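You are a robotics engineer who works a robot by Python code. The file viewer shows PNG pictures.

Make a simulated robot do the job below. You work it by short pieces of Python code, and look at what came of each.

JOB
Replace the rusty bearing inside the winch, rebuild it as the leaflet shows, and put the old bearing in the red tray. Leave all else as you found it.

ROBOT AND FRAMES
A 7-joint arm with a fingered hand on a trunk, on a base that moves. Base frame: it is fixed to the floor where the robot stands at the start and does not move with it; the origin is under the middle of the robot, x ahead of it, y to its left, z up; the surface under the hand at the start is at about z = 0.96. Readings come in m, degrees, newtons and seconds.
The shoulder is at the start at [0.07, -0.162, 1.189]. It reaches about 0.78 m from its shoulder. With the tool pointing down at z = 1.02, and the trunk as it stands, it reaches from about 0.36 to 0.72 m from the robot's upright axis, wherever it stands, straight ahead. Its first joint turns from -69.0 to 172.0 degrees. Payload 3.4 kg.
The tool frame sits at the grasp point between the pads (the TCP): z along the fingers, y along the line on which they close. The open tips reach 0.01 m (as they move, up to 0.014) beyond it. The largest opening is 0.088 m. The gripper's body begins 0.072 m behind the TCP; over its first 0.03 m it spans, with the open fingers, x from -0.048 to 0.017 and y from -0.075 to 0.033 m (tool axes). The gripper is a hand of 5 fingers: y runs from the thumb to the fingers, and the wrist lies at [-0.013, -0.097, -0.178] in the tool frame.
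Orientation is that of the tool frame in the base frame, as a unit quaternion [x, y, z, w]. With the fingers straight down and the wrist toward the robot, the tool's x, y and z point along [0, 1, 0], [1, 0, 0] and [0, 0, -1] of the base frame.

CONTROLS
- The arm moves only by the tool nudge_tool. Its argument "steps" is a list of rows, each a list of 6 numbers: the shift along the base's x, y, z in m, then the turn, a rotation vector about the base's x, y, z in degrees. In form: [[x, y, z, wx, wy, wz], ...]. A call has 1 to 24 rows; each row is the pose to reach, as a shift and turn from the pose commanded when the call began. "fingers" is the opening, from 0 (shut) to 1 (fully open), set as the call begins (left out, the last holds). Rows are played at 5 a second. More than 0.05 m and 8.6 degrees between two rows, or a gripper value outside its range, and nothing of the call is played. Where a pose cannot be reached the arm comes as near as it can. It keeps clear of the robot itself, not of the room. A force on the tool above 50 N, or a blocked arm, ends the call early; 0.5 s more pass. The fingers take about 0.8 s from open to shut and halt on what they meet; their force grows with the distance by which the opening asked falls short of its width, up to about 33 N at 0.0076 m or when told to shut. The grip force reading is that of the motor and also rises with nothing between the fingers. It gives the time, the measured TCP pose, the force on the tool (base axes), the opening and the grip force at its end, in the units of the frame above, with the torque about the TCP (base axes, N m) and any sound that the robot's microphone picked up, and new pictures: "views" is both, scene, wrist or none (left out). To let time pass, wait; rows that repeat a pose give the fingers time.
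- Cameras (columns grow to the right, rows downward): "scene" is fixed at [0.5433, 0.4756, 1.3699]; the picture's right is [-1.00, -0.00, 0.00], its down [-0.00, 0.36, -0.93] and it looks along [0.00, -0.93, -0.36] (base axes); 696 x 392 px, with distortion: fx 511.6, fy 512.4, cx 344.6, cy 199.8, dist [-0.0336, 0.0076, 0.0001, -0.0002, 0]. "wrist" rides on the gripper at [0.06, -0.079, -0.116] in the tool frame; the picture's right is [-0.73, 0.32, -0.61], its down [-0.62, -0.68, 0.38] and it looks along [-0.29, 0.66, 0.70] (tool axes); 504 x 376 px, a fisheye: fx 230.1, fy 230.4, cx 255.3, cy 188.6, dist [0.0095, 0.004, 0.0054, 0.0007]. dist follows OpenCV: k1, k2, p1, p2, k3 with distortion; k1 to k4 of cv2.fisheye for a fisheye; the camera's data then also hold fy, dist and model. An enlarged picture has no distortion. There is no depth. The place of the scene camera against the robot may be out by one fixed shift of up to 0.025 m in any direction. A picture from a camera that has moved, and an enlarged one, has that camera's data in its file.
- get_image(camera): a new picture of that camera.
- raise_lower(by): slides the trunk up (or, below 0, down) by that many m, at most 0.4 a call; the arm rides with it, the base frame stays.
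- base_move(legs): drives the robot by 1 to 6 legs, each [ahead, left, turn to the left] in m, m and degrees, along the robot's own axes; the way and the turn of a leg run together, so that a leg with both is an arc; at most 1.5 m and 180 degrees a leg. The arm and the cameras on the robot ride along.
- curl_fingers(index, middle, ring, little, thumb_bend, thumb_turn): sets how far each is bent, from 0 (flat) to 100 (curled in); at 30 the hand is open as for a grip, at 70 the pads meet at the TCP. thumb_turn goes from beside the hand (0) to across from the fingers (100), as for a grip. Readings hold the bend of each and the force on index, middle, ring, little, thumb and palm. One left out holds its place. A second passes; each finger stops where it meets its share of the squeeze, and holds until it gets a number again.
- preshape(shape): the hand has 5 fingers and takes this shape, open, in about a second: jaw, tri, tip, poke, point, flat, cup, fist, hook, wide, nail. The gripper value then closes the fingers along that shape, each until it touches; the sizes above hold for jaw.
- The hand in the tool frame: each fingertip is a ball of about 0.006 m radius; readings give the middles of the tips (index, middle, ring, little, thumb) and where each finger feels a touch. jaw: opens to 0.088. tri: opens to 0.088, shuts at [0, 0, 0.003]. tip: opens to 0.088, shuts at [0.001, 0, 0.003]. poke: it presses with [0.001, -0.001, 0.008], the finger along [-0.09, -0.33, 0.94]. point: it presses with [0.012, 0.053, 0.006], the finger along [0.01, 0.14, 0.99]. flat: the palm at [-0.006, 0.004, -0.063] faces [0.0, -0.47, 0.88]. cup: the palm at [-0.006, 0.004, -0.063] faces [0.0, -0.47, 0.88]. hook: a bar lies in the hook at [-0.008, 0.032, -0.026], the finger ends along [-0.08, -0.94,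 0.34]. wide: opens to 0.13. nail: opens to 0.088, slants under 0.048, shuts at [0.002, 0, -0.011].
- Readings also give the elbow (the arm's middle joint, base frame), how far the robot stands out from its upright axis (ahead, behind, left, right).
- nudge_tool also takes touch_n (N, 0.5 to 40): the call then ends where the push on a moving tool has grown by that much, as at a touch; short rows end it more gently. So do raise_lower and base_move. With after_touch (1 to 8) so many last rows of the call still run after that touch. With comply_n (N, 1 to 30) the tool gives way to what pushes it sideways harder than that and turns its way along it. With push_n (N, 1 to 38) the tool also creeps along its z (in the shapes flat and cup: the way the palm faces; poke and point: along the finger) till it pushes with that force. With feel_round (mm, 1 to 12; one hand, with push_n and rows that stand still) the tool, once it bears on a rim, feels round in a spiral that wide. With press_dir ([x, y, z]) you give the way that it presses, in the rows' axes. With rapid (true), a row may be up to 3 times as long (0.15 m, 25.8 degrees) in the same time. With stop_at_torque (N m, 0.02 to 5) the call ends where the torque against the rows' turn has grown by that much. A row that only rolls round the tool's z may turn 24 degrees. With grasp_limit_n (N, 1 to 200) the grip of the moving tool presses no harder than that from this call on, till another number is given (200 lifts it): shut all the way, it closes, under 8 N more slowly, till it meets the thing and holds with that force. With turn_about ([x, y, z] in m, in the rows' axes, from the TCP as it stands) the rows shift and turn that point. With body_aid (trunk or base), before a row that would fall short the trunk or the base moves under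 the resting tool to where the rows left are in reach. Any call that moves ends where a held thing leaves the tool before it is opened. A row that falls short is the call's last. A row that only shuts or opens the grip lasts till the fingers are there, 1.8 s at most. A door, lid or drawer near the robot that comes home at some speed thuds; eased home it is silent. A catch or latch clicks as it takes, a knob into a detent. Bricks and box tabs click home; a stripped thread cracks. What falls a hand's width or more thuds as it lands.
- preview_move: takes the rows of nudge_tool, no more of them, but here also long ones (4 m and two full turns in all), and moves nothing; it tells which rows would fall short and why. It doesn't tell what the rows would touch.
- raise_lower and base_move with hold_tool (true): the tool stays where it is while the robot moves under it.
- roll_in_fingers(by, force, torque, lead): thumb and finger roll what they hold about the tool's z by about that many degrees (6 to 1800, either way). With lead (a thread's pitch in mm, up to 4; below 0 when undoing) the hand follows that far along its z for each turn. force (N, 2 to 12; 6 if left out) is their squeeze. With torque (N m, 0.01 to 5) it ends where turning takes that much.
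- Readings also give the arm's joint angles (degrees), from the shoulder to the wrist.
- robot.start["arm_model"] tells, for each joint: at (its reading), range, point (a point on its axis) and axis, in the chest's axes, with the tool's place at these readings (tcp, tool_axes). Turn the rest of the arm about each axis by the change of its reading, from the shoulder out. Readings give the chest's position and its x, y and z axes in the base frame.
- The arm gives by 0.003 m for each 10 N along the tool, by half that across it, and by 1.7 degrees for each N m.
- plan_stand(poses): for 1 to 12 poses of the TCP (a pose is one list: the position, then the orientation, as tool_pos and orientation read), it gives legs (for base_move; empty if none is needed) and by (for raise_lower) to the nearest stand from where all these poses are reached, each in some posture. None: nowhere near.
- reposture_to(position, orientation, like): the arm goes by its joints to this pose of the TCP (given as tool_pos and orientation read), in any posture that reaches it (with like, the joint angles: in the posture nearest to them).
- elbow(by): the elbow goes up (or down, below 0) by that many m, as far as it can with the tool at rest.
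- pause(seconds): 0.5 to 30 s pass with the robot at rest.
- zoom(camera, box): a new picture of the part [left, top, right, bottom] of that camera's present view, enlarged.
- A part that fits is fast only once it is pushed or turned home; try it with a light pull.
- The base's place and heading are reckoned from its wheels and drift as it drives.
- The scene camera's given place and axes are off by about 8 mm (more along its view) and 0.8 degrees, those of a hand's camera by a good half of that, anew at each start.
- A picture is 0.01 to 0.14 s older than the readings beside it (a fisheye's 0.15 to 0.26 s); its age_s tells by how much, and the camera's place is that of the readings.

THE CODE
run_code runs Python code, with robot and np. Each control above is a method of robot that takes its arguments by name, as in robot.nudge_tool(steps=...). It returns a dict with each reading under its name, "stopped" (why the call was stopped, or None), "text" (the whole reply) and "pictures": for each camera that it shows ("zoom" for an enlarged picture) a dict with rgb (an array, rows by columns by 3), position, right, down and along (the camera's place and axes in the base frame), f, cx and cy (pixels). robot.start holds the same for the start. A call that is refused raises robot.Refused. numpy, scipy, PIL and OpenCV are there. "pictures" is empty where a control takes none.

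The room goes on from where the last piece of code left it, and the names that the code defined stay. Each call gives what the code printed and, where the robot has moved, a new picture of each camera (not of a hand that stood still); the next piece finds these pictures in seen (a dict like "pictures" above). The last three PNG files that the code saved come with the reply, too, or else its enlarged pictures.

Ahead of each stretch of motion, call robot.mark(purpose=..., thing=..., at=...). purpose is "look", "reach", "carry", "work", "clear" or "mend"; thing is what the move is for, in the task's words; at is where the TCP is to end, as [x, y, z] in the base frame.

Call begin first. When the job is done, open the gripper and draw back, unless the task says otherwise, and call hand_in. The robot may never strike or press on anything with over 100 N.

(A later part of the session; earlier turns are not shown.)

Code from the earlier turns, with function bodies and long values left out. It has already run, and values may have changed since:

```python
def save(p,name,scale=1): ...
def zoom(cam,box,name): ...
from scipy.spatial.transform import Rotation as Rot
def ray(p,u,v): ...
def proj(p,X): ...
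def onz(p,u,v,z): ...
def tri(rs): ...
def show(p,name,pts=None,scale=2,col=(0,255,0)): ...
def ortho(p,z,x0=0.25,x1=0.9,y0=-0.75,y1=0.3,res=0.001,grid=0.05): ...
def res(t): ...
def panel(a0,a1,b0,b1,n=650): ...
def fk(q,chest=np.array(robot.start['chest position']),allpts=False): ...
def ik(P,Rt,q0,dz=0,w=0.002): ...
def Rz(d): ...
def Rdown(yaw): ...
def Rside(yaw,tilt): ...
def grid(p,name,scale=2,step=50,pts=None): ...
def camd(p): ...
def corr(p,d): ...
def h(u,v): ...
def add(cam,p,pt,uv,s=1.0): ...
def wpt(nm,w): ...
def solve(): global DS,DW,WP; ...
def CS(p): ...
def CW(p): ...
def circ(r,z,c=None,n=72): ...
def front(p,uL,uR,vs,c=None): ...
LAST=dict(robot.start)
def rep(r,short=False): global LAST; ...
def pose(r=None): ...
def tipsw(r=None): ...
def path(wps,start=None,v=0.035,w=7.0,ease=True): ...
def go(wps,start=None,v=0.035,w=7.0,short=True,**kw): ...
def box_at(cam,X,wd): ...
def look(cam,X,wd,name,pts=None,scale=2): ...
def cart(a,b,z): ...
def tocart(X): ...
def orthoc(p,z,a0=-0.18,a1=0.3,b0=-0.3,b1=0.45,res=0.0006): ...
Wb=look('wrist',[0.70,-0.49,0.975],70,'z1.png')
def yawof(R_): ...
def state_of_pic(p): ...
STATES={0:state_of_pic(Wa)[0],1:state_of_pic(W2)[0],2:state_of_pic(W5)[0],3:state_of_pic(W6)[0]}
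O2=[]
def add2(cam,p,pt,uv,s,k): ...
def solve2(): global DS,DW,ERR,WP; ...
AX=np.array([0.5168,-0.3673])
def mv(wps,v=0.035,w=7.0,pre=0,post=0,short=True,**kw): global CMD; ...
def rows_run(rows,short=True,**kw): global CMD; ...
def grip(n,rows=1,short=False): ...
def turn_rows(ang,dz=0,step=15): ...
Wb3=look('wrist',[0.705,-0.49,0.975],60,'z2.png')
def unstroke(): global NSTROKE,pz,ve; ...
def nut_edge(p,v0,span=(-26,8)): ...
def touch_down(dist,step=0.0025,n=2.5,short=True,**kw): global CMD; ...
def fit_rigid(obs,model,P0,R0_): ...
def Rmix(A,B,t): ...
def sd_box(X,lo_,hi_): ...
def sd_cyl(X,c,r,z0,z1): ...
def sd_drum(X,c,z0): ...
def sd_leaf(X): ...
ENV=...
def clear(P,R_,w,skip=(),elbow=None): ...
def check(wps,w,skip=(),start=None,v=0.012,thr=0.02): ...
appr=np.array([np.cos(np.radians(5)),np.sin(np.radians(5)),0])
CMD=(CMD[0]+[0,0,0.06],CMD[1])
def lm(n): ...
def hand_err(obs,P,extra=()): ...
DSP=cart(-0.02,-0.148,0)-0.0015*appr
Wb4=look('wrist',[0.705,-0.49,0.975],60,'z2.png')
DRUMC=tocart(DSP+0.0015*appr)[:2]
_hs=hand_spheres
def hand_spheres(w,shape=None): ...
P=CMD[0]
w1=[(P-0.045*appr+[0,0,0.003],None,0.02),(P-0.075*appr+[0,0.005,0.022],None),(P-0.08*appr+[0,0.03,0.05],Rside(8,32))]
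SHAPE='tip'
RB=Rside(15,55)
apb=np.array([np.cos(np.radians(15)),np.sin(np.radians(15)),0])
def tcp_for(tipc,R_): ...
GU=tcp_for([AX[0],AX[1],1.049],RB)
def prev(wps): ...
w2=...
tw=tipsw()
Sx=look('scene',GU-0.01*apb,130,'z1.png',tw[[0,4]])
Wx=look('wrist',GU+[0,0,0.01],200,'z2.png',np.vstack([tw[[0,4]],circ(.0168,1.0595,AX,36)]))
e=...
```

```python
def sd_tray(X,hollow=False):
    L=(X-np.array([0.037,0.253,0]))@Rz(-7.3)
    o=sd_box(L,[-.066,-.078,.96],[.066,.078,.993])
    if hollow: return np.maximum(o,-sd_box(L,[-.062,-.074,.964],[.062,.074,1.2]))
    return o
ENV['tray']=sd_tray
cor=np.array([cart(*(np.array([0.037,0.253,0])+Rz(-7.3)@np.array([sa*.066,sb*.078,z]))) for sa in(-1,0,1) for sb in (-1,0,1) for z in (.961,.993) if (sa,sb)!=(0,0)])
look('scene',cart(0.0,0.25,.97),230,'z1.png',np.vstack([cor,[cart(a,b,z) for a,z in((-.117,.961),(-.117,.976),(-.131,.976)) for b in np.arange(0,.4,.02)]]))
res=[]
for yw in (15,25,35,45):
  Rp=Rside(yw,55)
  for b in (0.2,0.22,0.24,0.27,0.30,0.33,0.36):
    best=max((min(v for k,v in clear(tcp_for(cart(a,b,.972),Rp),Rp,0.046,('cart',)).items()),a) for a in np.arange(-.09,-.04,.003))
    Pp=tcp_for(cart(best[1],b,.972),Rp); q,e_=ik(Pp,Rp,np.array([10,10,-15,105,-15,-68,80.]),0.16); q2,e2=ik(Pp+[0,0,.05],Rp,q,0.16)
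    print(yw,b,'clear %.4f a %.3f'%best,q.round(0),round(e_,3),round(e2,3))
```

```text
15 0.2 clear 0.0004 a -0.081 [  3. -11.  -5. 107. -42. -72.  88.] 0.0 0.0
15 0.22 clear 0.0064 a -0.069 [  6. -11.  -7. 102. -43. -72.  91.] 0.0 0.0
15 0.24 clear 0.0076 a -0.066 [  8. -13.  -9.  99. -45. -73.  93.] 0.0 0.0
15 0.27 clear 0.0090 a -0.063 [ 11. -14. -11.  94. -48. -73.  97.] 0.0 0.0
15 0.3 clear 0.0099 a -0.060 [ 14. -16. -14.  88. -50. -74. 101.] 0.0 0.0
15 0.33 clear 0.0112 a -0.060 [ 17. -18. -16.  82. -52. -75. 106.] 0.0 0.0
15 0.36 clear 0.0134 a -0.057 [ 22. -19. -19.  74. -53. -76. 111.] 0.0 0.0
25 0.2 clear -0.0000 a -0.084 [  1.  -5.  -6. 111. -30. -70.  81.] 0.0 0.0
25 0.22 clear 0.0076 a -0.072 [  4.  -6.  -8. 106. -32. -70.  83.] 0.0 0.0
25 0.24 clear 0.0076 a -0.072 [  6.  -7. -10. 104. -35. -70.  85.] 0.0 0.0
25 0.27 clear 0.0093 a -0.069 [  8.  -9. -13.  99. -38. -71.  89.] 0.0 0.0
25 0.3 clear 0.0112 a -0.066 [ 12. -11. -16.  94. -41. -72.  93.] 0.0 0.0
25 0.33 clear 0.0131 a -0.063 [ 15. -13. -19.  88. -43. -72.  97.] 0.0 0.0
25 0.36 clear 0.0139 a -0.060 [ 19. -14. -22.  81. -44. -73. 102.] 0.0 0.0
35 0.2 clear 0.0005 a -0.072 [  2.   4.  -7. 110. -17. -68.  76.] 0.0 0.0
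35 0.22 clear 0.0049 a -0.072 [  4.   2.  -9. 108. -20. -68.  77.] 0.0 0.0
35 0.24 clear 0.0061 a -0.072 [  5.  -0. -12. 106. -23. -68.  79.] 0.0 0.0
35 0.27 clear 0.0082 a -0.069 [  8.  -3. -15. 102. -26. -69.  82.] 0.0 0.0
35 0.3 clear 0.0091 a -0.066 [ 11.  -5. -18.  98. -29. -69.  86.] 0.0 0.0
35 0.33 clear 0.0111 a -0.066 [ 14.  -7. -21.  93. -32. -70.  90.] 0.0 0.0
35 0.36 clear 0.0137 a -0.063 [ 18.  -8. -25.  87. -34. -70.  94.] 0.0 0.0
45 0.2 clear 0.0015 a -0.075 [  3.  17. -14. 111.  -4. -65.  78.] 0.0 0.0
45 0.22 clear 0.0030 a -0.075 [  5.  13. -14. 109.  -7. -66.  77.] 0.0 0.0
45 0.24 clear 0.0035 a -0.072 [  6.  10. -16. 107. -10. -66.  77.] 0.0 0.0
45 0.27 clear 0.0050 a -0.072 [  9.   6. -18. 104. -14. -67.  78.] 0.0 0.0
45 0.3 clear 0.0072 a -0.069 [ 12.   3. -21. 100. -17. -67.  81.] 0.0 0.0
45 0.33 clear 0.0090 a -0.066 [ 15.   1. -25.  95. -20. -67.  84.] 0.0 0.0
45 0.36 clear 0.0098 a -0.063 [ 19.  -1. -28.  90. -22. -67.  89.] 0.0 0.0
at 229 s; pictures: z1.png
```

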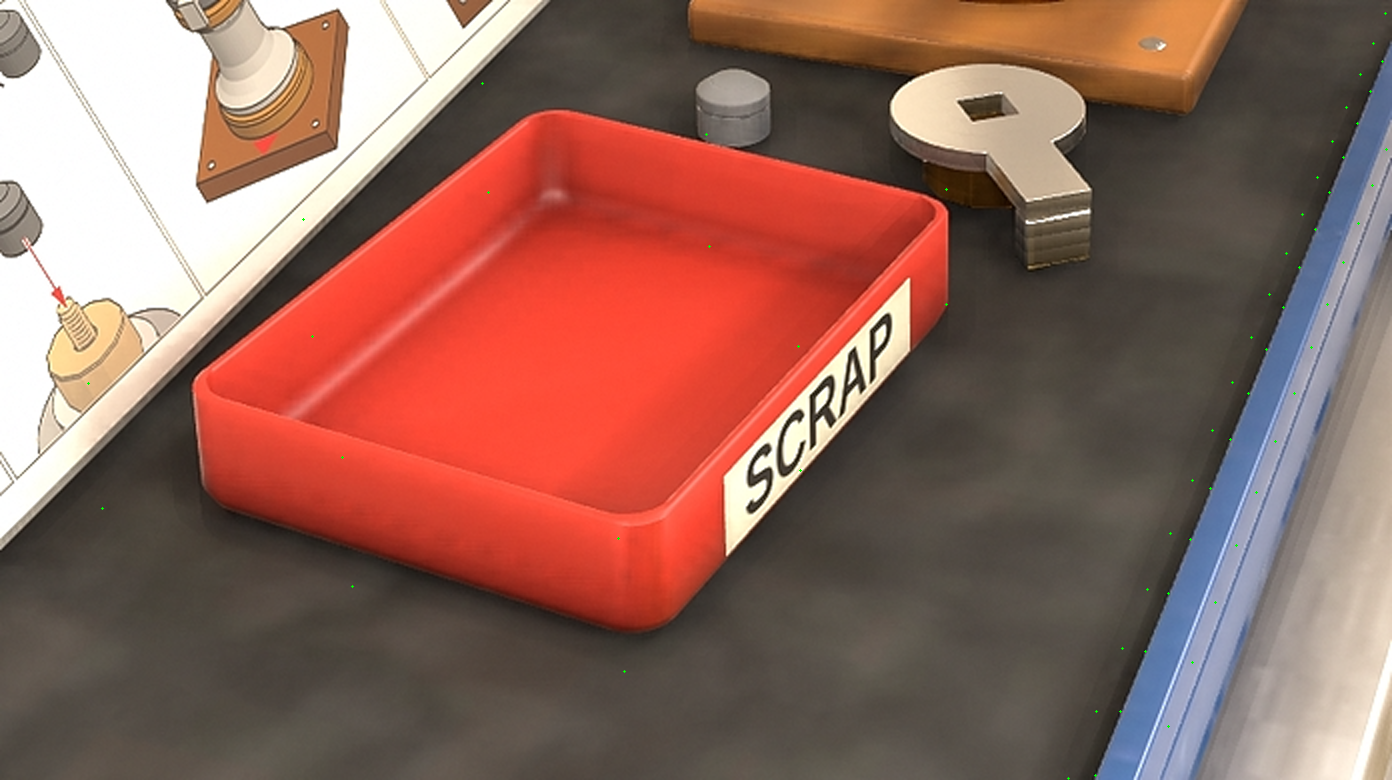

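```python
AX=np.array([0.5167,-0.3670])
CMD=(np.array([0.4873,-0.3752,1.0528]),CMD[1])
RP=Rside(38,55); PU=cart(-.068,.305,0); PS=cart(-.071,.245,0)
GU=tcp_for([0.5165,-0.367,1.0485],RB)
prev([(GU,RB),(GU+[0,0,.085],RB),(tcp_for(PU+[0,0,1.05],RP),RP),(tcp_for(PU+[0,0,.975],RP),RP)])
mv([(GU,RB)],v=0.013,fingers=0.58)
r=grip(8)
tw=tipsw(); print(tw[[0,4]])
Sx=look('scene',GU,110,'z1.png',tw[[0,4]])
Wx=look('wrist',GU+[0,0,0.01],150,'z2.png')
```

```text
every row is in reach

t 230.3 pos [0.5135, -0.3678, 1.0495] F [0.0, 0.4, -0.2] T [0.06, -0.01, 0.01] w 0.049 ff [0.0, 0.0, 0.0, 0.1, 0.1, 0.0] stop None
time: 232.1
tool_pos: [0.5131, -0.3679, 1.0495]
orientation: [0.946, 0.123, 0.298, -0.041]
ft_force: [0.1, -0.9, 0.9]
mean force: [-0.14, -0.09, 0.18]
torque: [-0.01, -0.02, 0.05]
gripper_width: 0.0284
gripper_force: 3.4
shape: tip
bend: [57.0, 97.0, 98.0, 99.0, 57.0, 100.0]
finger forces: [6.9, 0.0, 0.1, 0.0, 7.2, 0.0]
fingertips: [[0.0005, 0.02, 0.0031], [-0.0068, -0.0031, -0.0448], [-0.0208, -0.0054, -0.0512], [-0.03, -0.0074, -0.0553], [-0.0002, -0.0204, 0.002]]
touch: [[0.0013, 0.016, 0.0043], -, -, -, [0.0007, -0.0164, 0.0022]]
joint angles: [13.1, 53.5, -20.3, 109.9, 10.3, -77.8, 117.1]
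elbow: [0.1365, -0.4058, 1.1682]
joints allow a turn about the tool's z of: [10.0, -360.0]
trunk travel left (down, up): [-0.836, 0.104]
robot x, y, heading: [0.0006, -0.0028, -0.2]
stands out: [0.53, 0.261, 0.261, 0.483]
chest position: [0.0007, -0.0025, 1.3498]
chest axes: [[1.0, 0.0, -0.0002], [0.0, 1.0, 0.0022], [0.0002, -0.0022, 1.0]]
[[ 0.5204 -0.3867  1.0472]
 [ 0.5088 -0.3479  1.0478]]
at 232 s; pictures: scene, wrist, z1.png, z2.png
```

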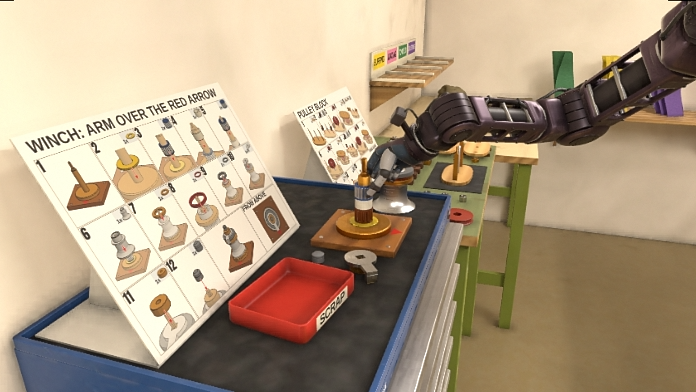

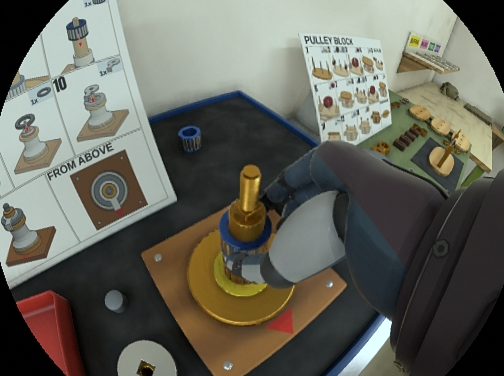

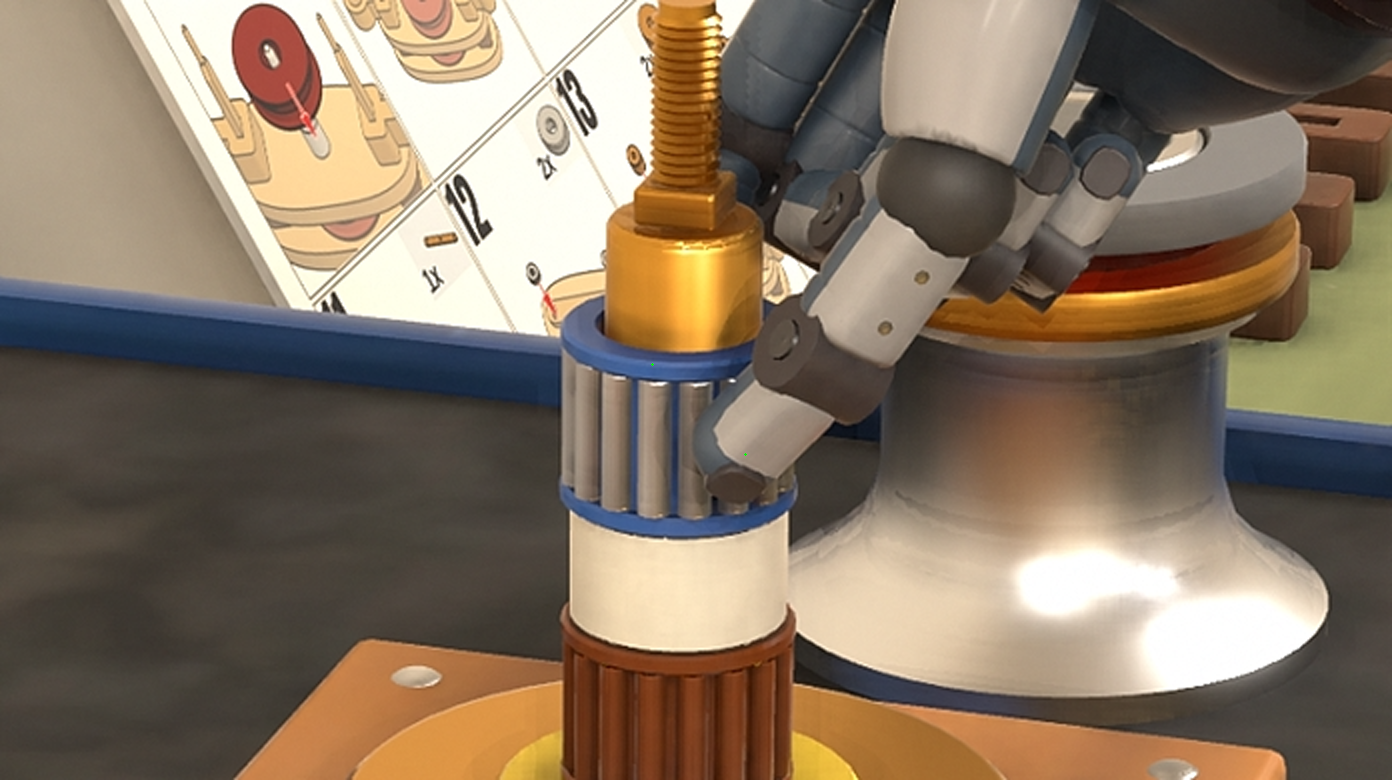

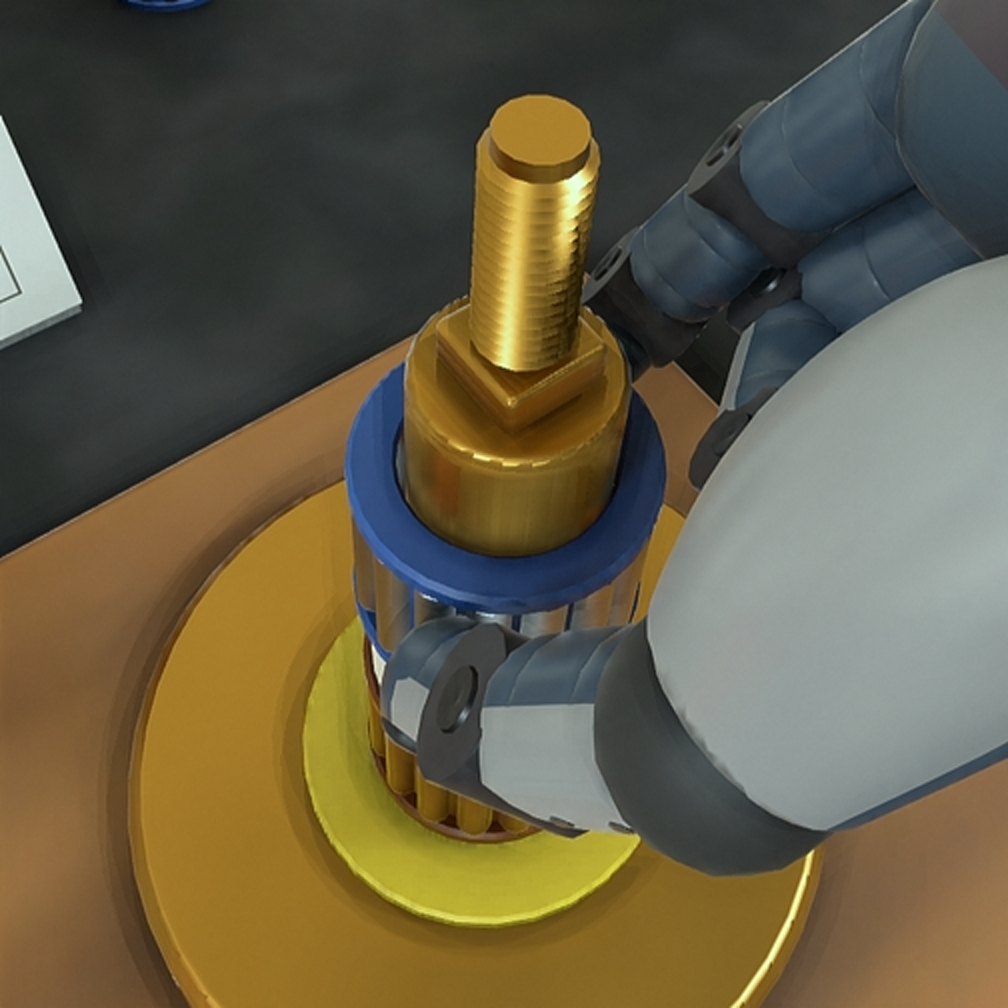

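```python
UB_SEAT=(CMD[0].copy(),CMD[1].copy())
robot.mark(purpose='carry',thing='upper bearing',at=[float(x) for x in tcp_for(PU+[0,0,.975],RP)])
mv([(CMD[0]+[0,0,0.03],None,0.008),(CMD[0]+[0,0,0.082],None,0.014)],short=False)
Sx=look('scene',[AX[0],AX[1],1.115],130,'z1.png')
Wx=look('wrist',CMD[0],150,'z2.png')
```

```text
time: 234.3
tool_pos: [0.5136, -0.3678, 1.133]
orientation: [0.946, 0.123, 0.298, -0.041]
ft_force: [-0.8, 0.0, -0.5]
torque: [0.01, 0.01, -0.02]
gripper_width: 0.0282
gripper_force: 5.2
shape: tip
bend: [57.0, 99.0, 100.0, 100.0, 57.0, 100.0]
finger forces: [4.3, 0.0, 0.0, 0.1, 4.6, 0.1]
fingertips: [[0.0001, 0.0195, 0.0035], [-0.0072, -0.0022, -0.0475], [-0.0216, -0.0039, -0.0528], [-0.0309, -0.006, -0.0576], [0.0004, -0.0216, 0.0032]]
touch: [[0.0008, 0.0157, 0.0037], -, -, -, [0.0006, -0.017, 0.0039]]
joint angles: [44.2, 72.2, -52.4, 116.9, 27.2, -81.0, 131.8]
elbow: [0.1648, -0.449, 1.2786]
joints allow a turn about the tool's z of: [0.0, -80.0]
trunk travel left (down, up): [-0.836, 0.104]
robot x, y, heading: [0.0006, -0.0028, -0.2]
stands out: [0.53, 0.261, 0.261, 0.523]
chest position: [0.0008, -0.0026, 1.3504]
chest axes: [[1.0, 0.0, -0.0003], [0.0, 1.0, 0.0022], [0.0003, -0.0022, 1.0]]
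at 234 s; pictures: scene, wrist, z1.png, z2.png
```

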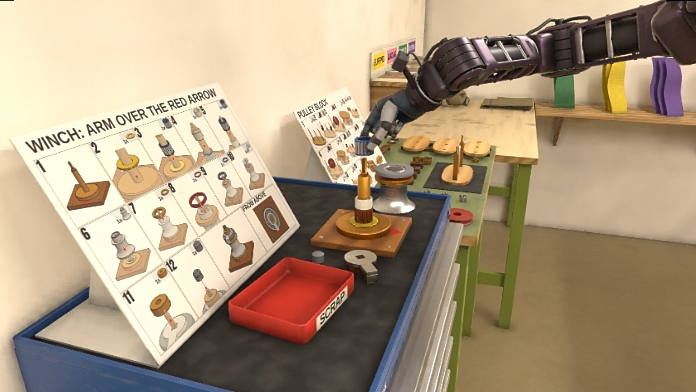

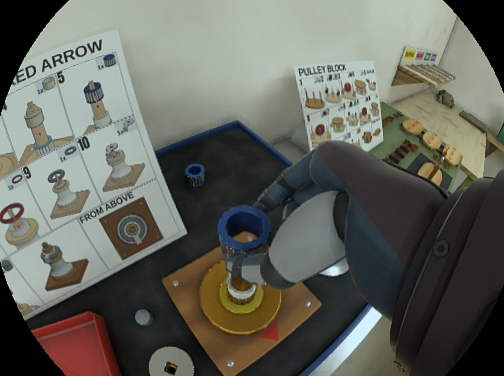

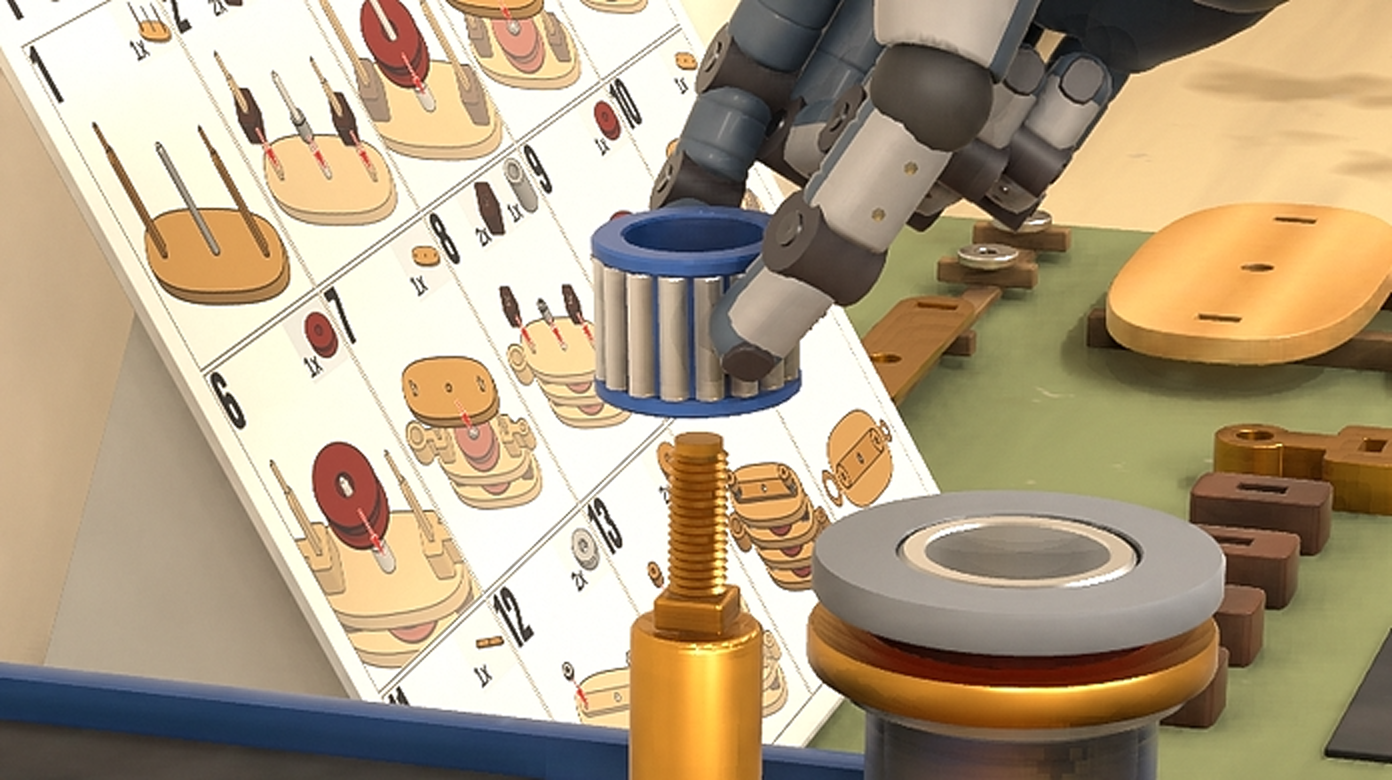

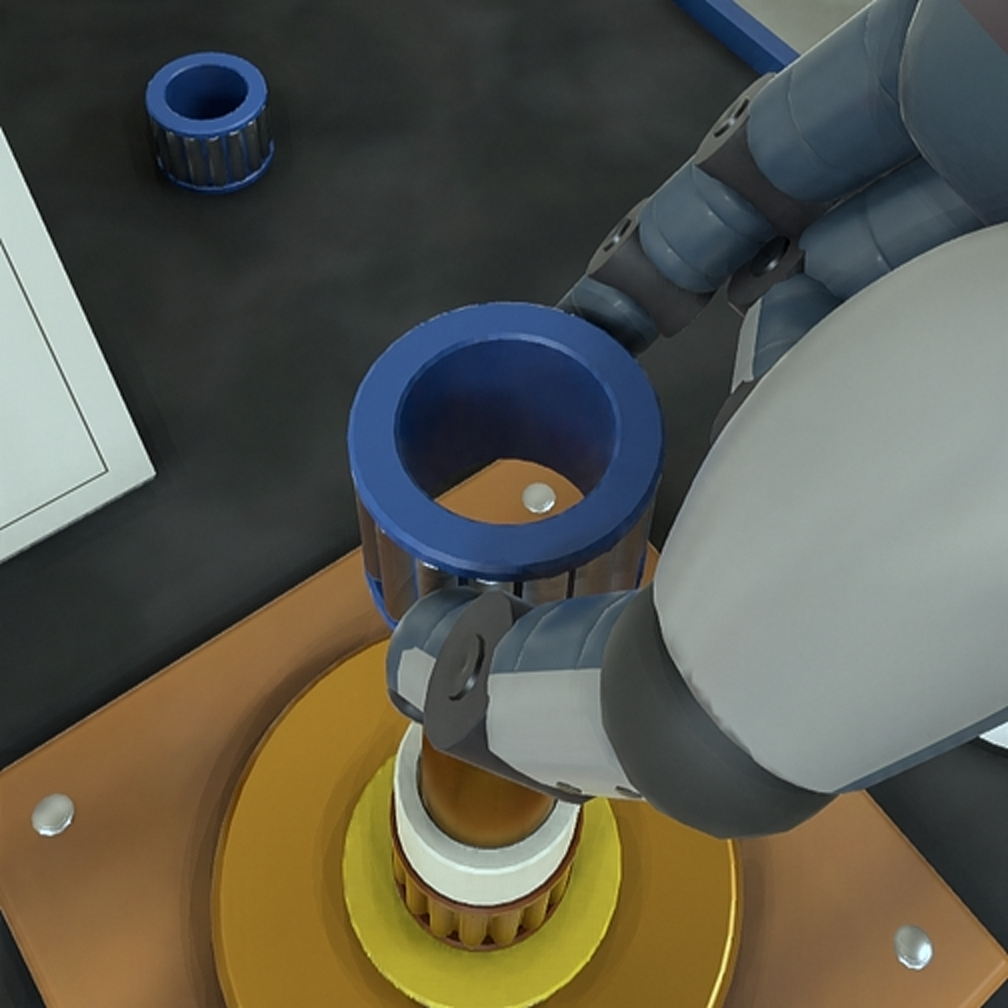

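```python
del ENV['stack']
Pp=tcp_for(PU+[0,0,.9745],RP)
wps=[(cart(-.02,.07,1.132),Rside(24,55)),(cart(-.06,.22,1.085),Rside(35,55)),(Pp+[0,-0.005,.05],RP),(Pp+[0,0,.009],RP,0.018)]
check(wps+[(Pp,RP)],0.046); prev(wps+[(Pp,RP)])
mv(wps,v=0.04,short=False)
r=touch_down(0.016,0.0025,2.2)
Sx=look('scene',Pp,150,'z1.png')
Wx=look('wrist',Pp,200,'z2.png')
```

```text
{'cart': (0.006, 0.97), 'rimF': (0.0104, 0.97), 'spindle': (0.0162, 0.06), 'tray': (0.0104, 0.94)}
every row is in reach

time: 237.4
tool_pos: [0.5446, -0.0572, 0.9848]
orientation: [0.903, 0.308, 0.282, -0.099]
ft_force: [-0.7, -0.3, -0.5]
torque: [0.03, -0.04, -0.02]
gripper_width: 0.0277
gripper_force: 7.7
shape: tip
bend: [58.0, 100.0, 100.0, 100.0, 57.0, 100.0]
finger forces: [7.1, 0.0, 0.0, 0.1, 7.2, 0.0]
fingertips: [[0.0001, 0.0195, 0.0035], [-0.0071, -0.0024, -0.0498], [-0.0218, -0.0035, -0.0551], [-0.0318, -0.0047, -0.0588], [0.0003, -0.0209, 0.0021]]
touch: [[0.0005, 0.0174, 0.0033], -, -, -, [0.0004, -0.0178, 0.003]]
joint angles: [74.6, 24.8, -116.7, 99.7, 18.4, -77.6, 166.9]
elbow: [0.3478, -0.2697, 1.26]
joints allow a turn about the tool's z of: [20.0, -130.0]
trunk travel left (down, up): [-0.836, 0.104]
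robot x, y, heading: [0.0006, -0.0028, -0.2]
stands out: [0.568, 0.261, 0.261, 0.34]
chest position: [0.0012, -0.0019, 1.35]
chest axes: [[1.0, 0.0, -0.0009], [0.0, 1.0, 0.0014], [0.0009, -0.0014, 1.0]]
t 239.0 pos [0.5461, -0.0567, 0.9763] F [0.0, -0.2, 0.3] T [-0.01, -0.01, 0.0] w 0.0277 ff [7.4, 0.1, 0.1, 0.0, 7.3, 0.1] stop stopped in row 6: the force on the tool changed by as much as was asked; the commanded pose now lies on the row's line, as far along as the tool got
at 239 s; pictures: scene, wrist, z1.png, z2.png
```

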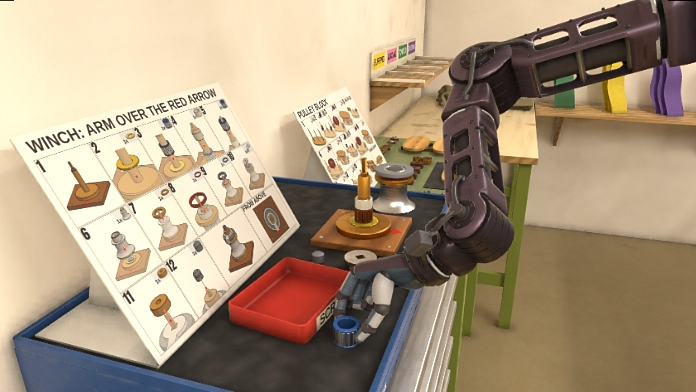

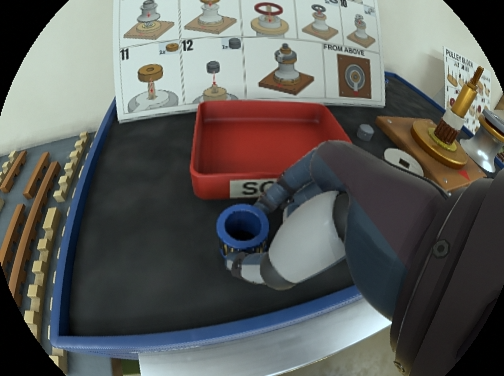

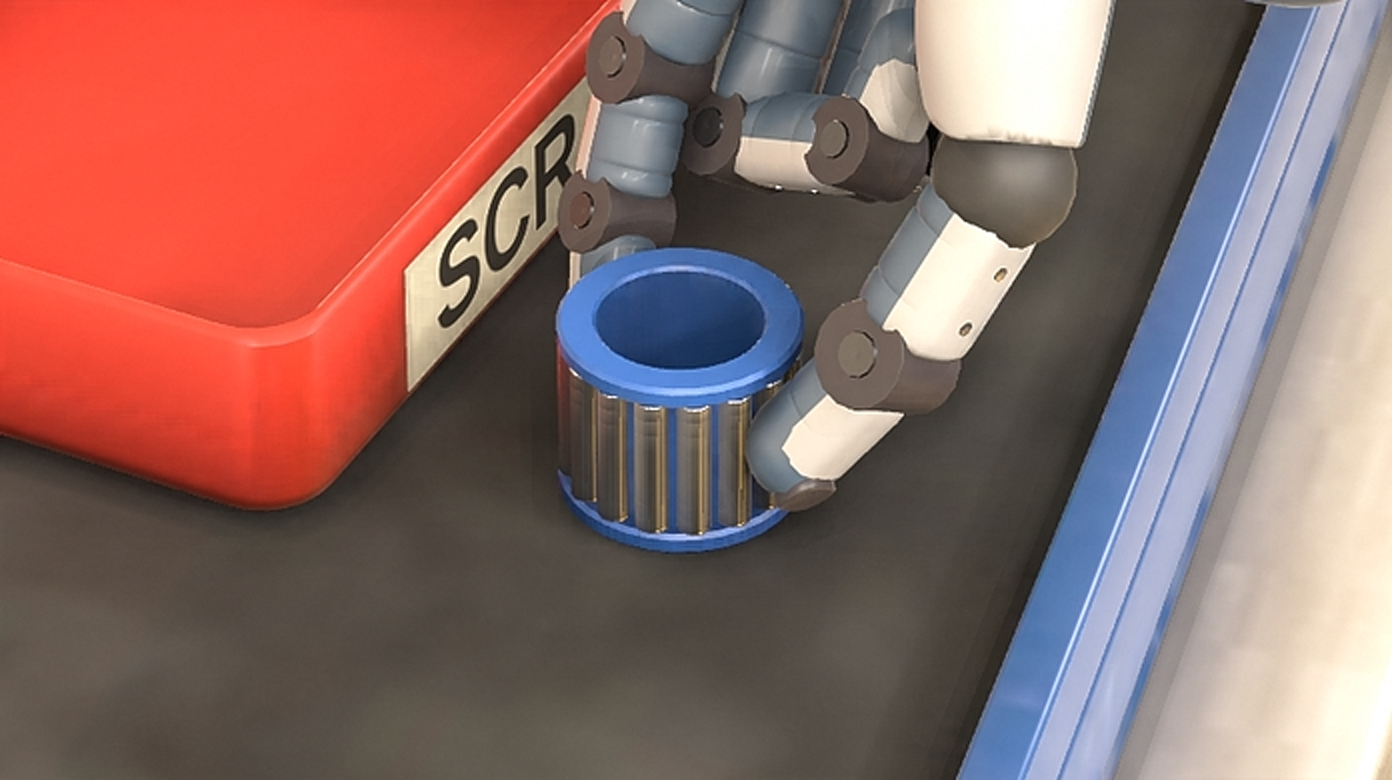

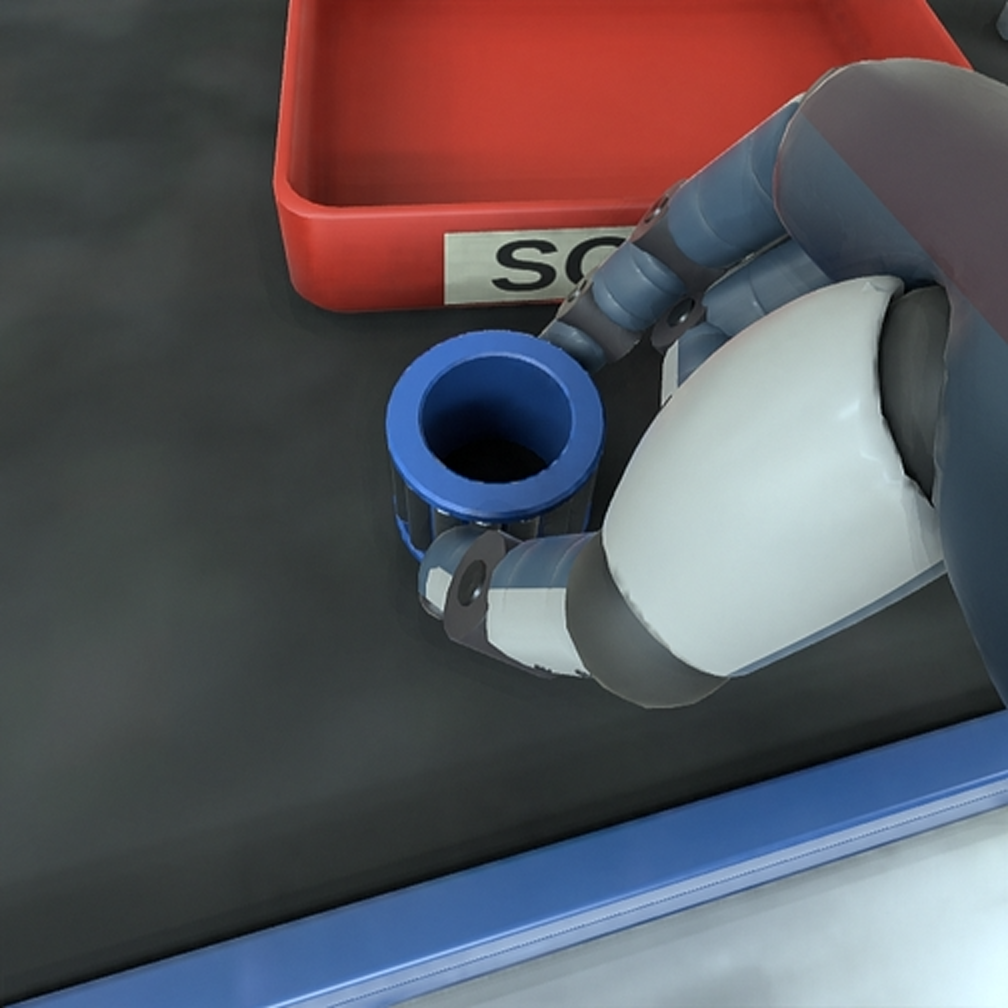

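```python
UB_PUT=(CMD[0].copy(),CMD[1].copy()); UB_PUT_read=pose()[0].copy()
ENV['ub']=lambda X:sd_cyl(X,(-.068,.305),.017,.96,.986)
ENV['stack']=lambda X:sd_cyl(X,(0,0),.017,.99,1.035)
def apv(y): return np.array([np.cos(np.radians(y)),np.sin(np.radians(y)),0])
RB=Rside(28,55); apb=apv(28)
GS=tcp_for([AX[0],AX[1],1.0265],RB)+0.001*apb
robot.mark(purpose='clear',thing='upper bearing',at=[float(x) for x in CMD[0]+[-.012,-.02,.04]])
P=CMD[0]
wa=[(P+[-0.003,-0.004,0.022],None,0.015),(P+[-0.012,-0.03,0.048],None,0.03)]
wb=[(cart(-.085,.16,1.05),Rside(34,55)),(cart(-.075,.03,1.045),Rside(30,55)),(GS-0.05*apb+[0,0,0.006],RB,0.03),(GS-0.025*apb+[0,0,0.001],RB,0.018)]
check(wa+wb+[(GS,RB)],0.05); prev(wa+wb+[(GS,RB),(GS+[0,0,.105],RB)])
mv(wa,pre=1,fingers=0.53)
Su=look('scene',PU+[0,0,.975],100,'z3.png')
robot.mark(purpose='reach',thing='spacer',at=[float(x) for x in GS])
mv(wb,v=0.04,fingers=0.6,short=False)
tw=tipsw()
Sx=look('scene',GS-0.01*apb,130,'z1.png',tw[[0,4]])
Wx=look('wrist',GS+[0,0,0.025],230,'z2.png',np.vstack([tw[[0,4]],circ(.0156,1.0345,AX,36)]))
```

```text
{'cart': (0.0125, 0.0), 'rimF': (0.0132, 0.0), 'spindle': (0.0071, 0.97), 'tray': (0.009, 0.0), 'drum': (0.019, 0.84), 'ub': (0.0057, 0.0), 'stack': (0.006, 0.97)}
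every row is in reach

t 241.2 pos [0.5324, -0.0878, 1.025] F [0.2, -0.1, -0.6] T [0.01, -0.01, 0.02] w 0.047 ff [0.1, 0.0, 0.0, 0.1, 0.0, 0.0] stop None
time: 244.0
tool_pos: [0.4918, -0.3791, 1.0301]
orientation: [0.927, 0.229, 0.289, -0.072]
ft_force: [0.6, -0.9, -0.5]
torque: [0.01, 0.02, 0.01]
gripper_width: 0.0523
gripper_force: 0.1
shape: tip
bend: [46.0, 93.0, 95.0, 96.0, 47.0, 100.0]
finger forces: [0.1, 0.0, 0.0, 0.0, 0.0, 0.0]
fingertips: [[0.0005, 0.0325, 0.0033], [-0.0068, -0.0035, -0.0399], [-0.0213, -0.0059, -0.0467], [-0.0307, -0.0068, -0.0518], [-0.0001, -0.0331, 0.0017]]
joint angles: [81.7, 76.1, -118.9, 109.3, 12.1, -50.1, 152.3]
elbow: [0.164, -0.4553, 1.3206]
joints allow a turn about the tool's z of: [150.0, -50.0]
trunk travel left (down, up): [-0.836, 0.104]
robot x, y, heading: [0.0006, -0.0028, -0.2]
stands out: [0.518, 0.261, 0.261, 0.526]
chest position: [-0.0006, -0.0028, 1.3495]
chest axes: [[1.0, -0.0001, -0.0002], [0.0001, 1.0, 0.0025], [0.0002, -0.0025, 1.0]]
at 244 s; pictures: scene, wrist, z3.png, z1.png, z2.png
```

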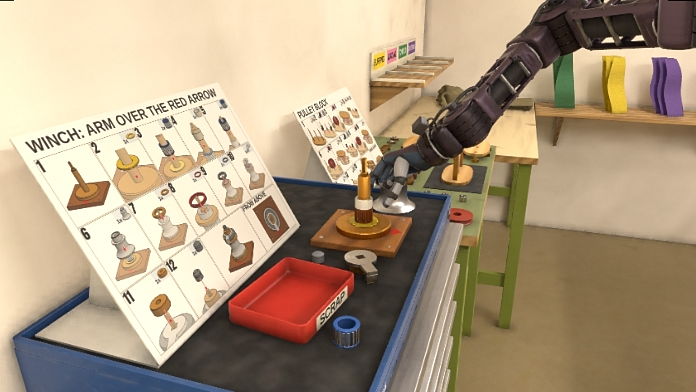

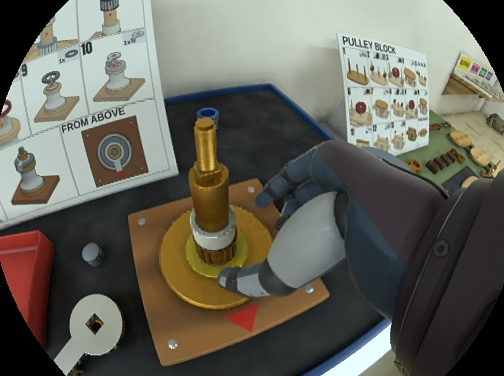

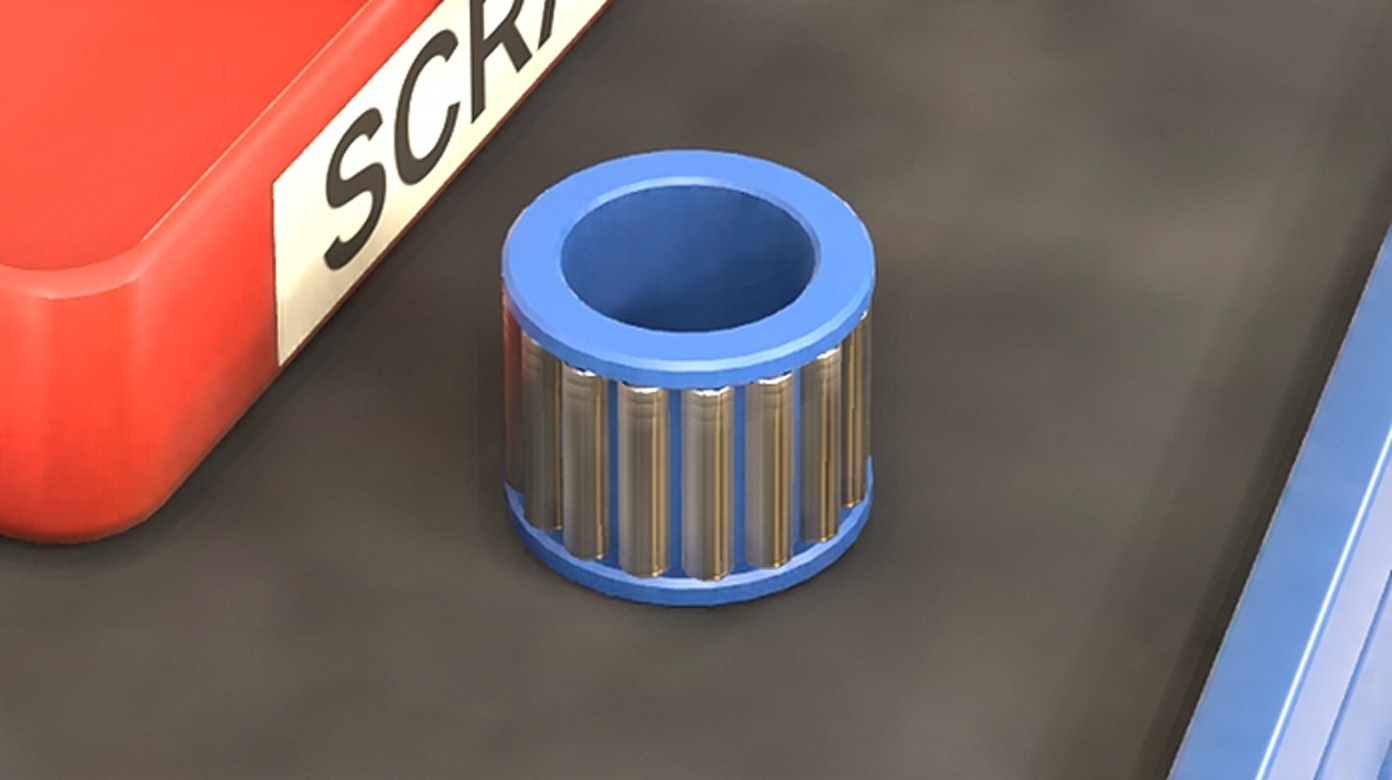

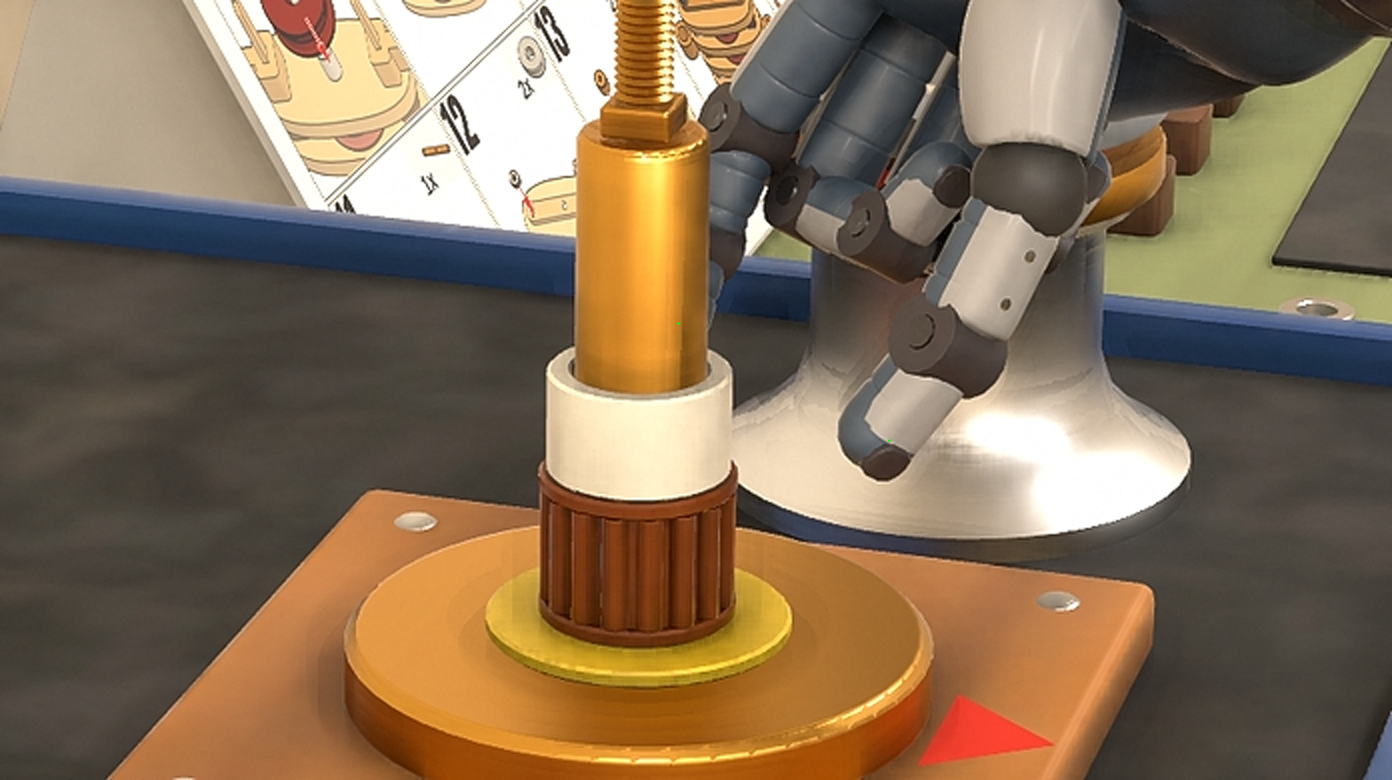

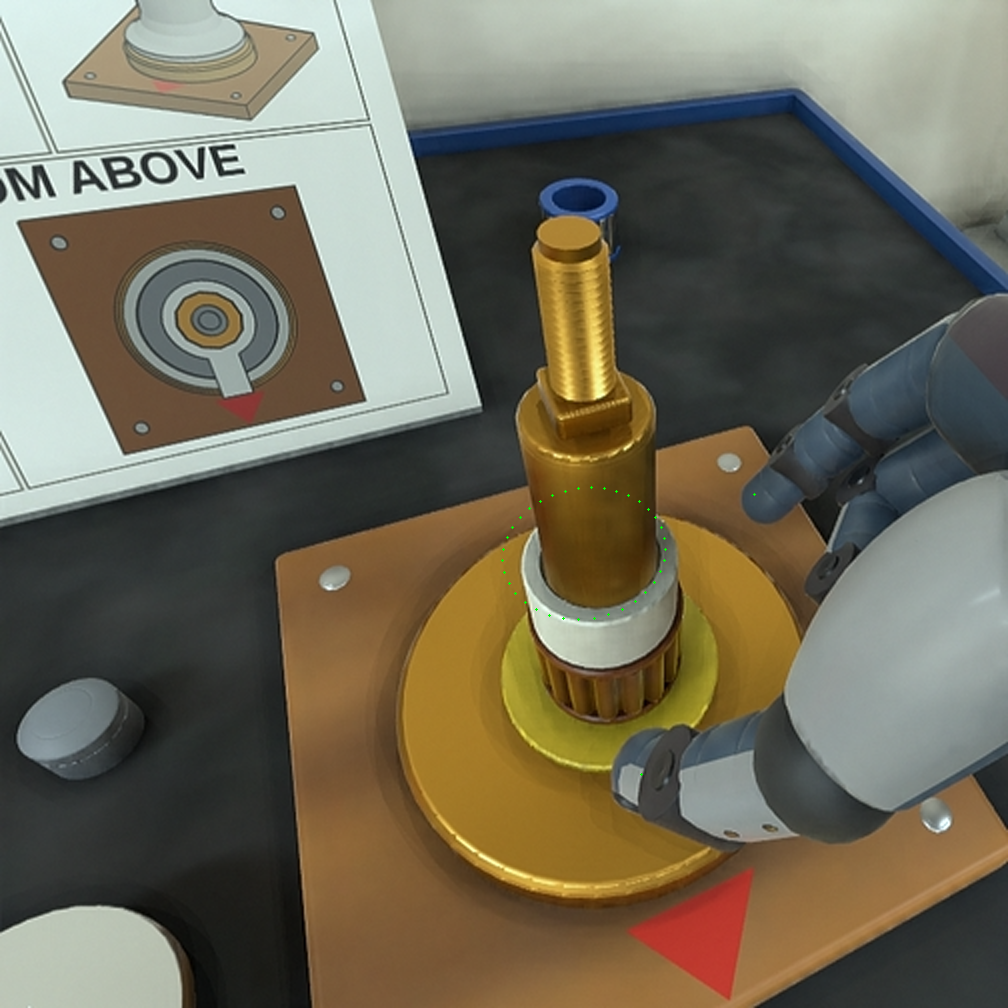

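```python
READ={0:np.array(robot.start['tool_pos']),1:np.array([0.5154,-0.3657,1.1309]),2:np.array([0.5169,-0.3673,1.0918])}
O2=[(cam,p,(pt if isinstance(pt,str) else pt+STATES[k]-READ[k]),uv,s,k) for cam,p,pt,uv,s,k in O2]
def tips_pic(p,r=None):
    P,R_=state_of_pic(p); return P+np.array((r or LAST)['fingertips'])@R_.T
STATES[4]=state_of_pic(Wx)[0]; tp=tips_pic(Wx)
for nm,uv in [('A',(334,577)),('D',(729.5,462)),('stud',(569,236)),('ar1',(627,932)),('tip',(731,999)),('ar2',(753,868))]: add2('w',Wx,nm,h(*uv),1.0,4)
add2('w',Wx,tp[0],h(768,497),1.5,4); add2('w',Wx,tp[4],h(652,768),3,4); add2('s',Sx,tp[4],h(876,432),2,4)
solve2()
print('true',STATES[4]+ERR[4][:3]/1000,'CMD',CMD[0],'read',pose()[0])
```

```text
DS [-0.0029  0.0128  0.0027] [ 0.095  -0.0402  0.2177] 
DW [ 0.0024 -0.0014  0.0015] [-0.0603  0.0437 -0.0625] 
WP [  0.5163  -0.3674   0.975  -18.0486   0.0597   0.072    0.0522   0.0148] 
sd [0.0006 0.0006 0.0009 0.2504]
res [-0.1 -0.6  0.9 -1.   0.5 -1.3 -0.1 -1.2 -0.2  1.8 -0.2  0.9  0.4  0.1  0.8  0.2  0.4 -0.2 -0.4  0.  -0.8  0.3  0.6 -0.1 -0.9 -0.8 -1.4 -0.3  0.5
 -1.3  0.1  0.8  1.2 -2.6 -0.3  0.3  0.1 -0.1  0.1  0.1  0.1 -0.3 -0.3  0.2  0.2 -0.3 -0.2  1.6 -0.4  0.2 -0.7 -0.5  0.5  0.4  0.7  0.3  1.1  0.6
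 -0.1  0.1 -0.2 -0.1  0.1 -0.1  0.1  0.   0.  -0.1 -0.2 -0.1 -0.2 -0.1  0.3  0.3  0.1  0.2  0.1  0.2 -0.5 -0.3  0.2  0.1 -0.1 -0.   0.1  0.2 -0.3
 -0.1 -0.1 -0.  -0.3  0.1  0.4 -0.2  0.1  0.4 -0.1 -0.4 -0.5  0.5  0.1 -0.4 -0.2 -0.3  0.3  0.5  0.4  0.4 -0.6  0.8  0.3  0.5 -0.3  0.5 -0.4 -0.1
  0.1 -0.3  0.  -0.4 -0.5  0.4  0.1 -0.1 -1.4 -0.4  0.3  0.5  0.5 -0.2]
{0: array([-0.36, -0.48, -0.63, -0.24, -0.02, -0.15]), 1: array([ 0.43,  0.43, -0.17,  0.03, -0.18, -0.05]), 2: array([-1.07,  0.02,  1.95,  0.1 , -0.05,  0.07]), 3: array([-0.47, -0.82, -0.88, -0.04, -0.02,  0.03]), 4: array([ 2.04,  0.85,  0.35,  0.19, -0.04,  0.04])}
{'capt': array([ 0.5165, -0.3674,  1.1132]), 'armc': array([ 0.4701, -0.3431,  1.0804]), 'armd': array([ 0.4648, -0.3598,  1.0805]), 'stud': array([ 0.5163, -0.3672,  1.1063]), 'armn': array([ 0.4963, -0.3514,  1.0807])}
true [ 0.4928 -0.3798  1.0306] CMD [ 0.494  -0.3791  1.03  ] read [ 0.4918 -0.3791  1.0301]
at 244 s; pictures: none, as the robot has not moved
```

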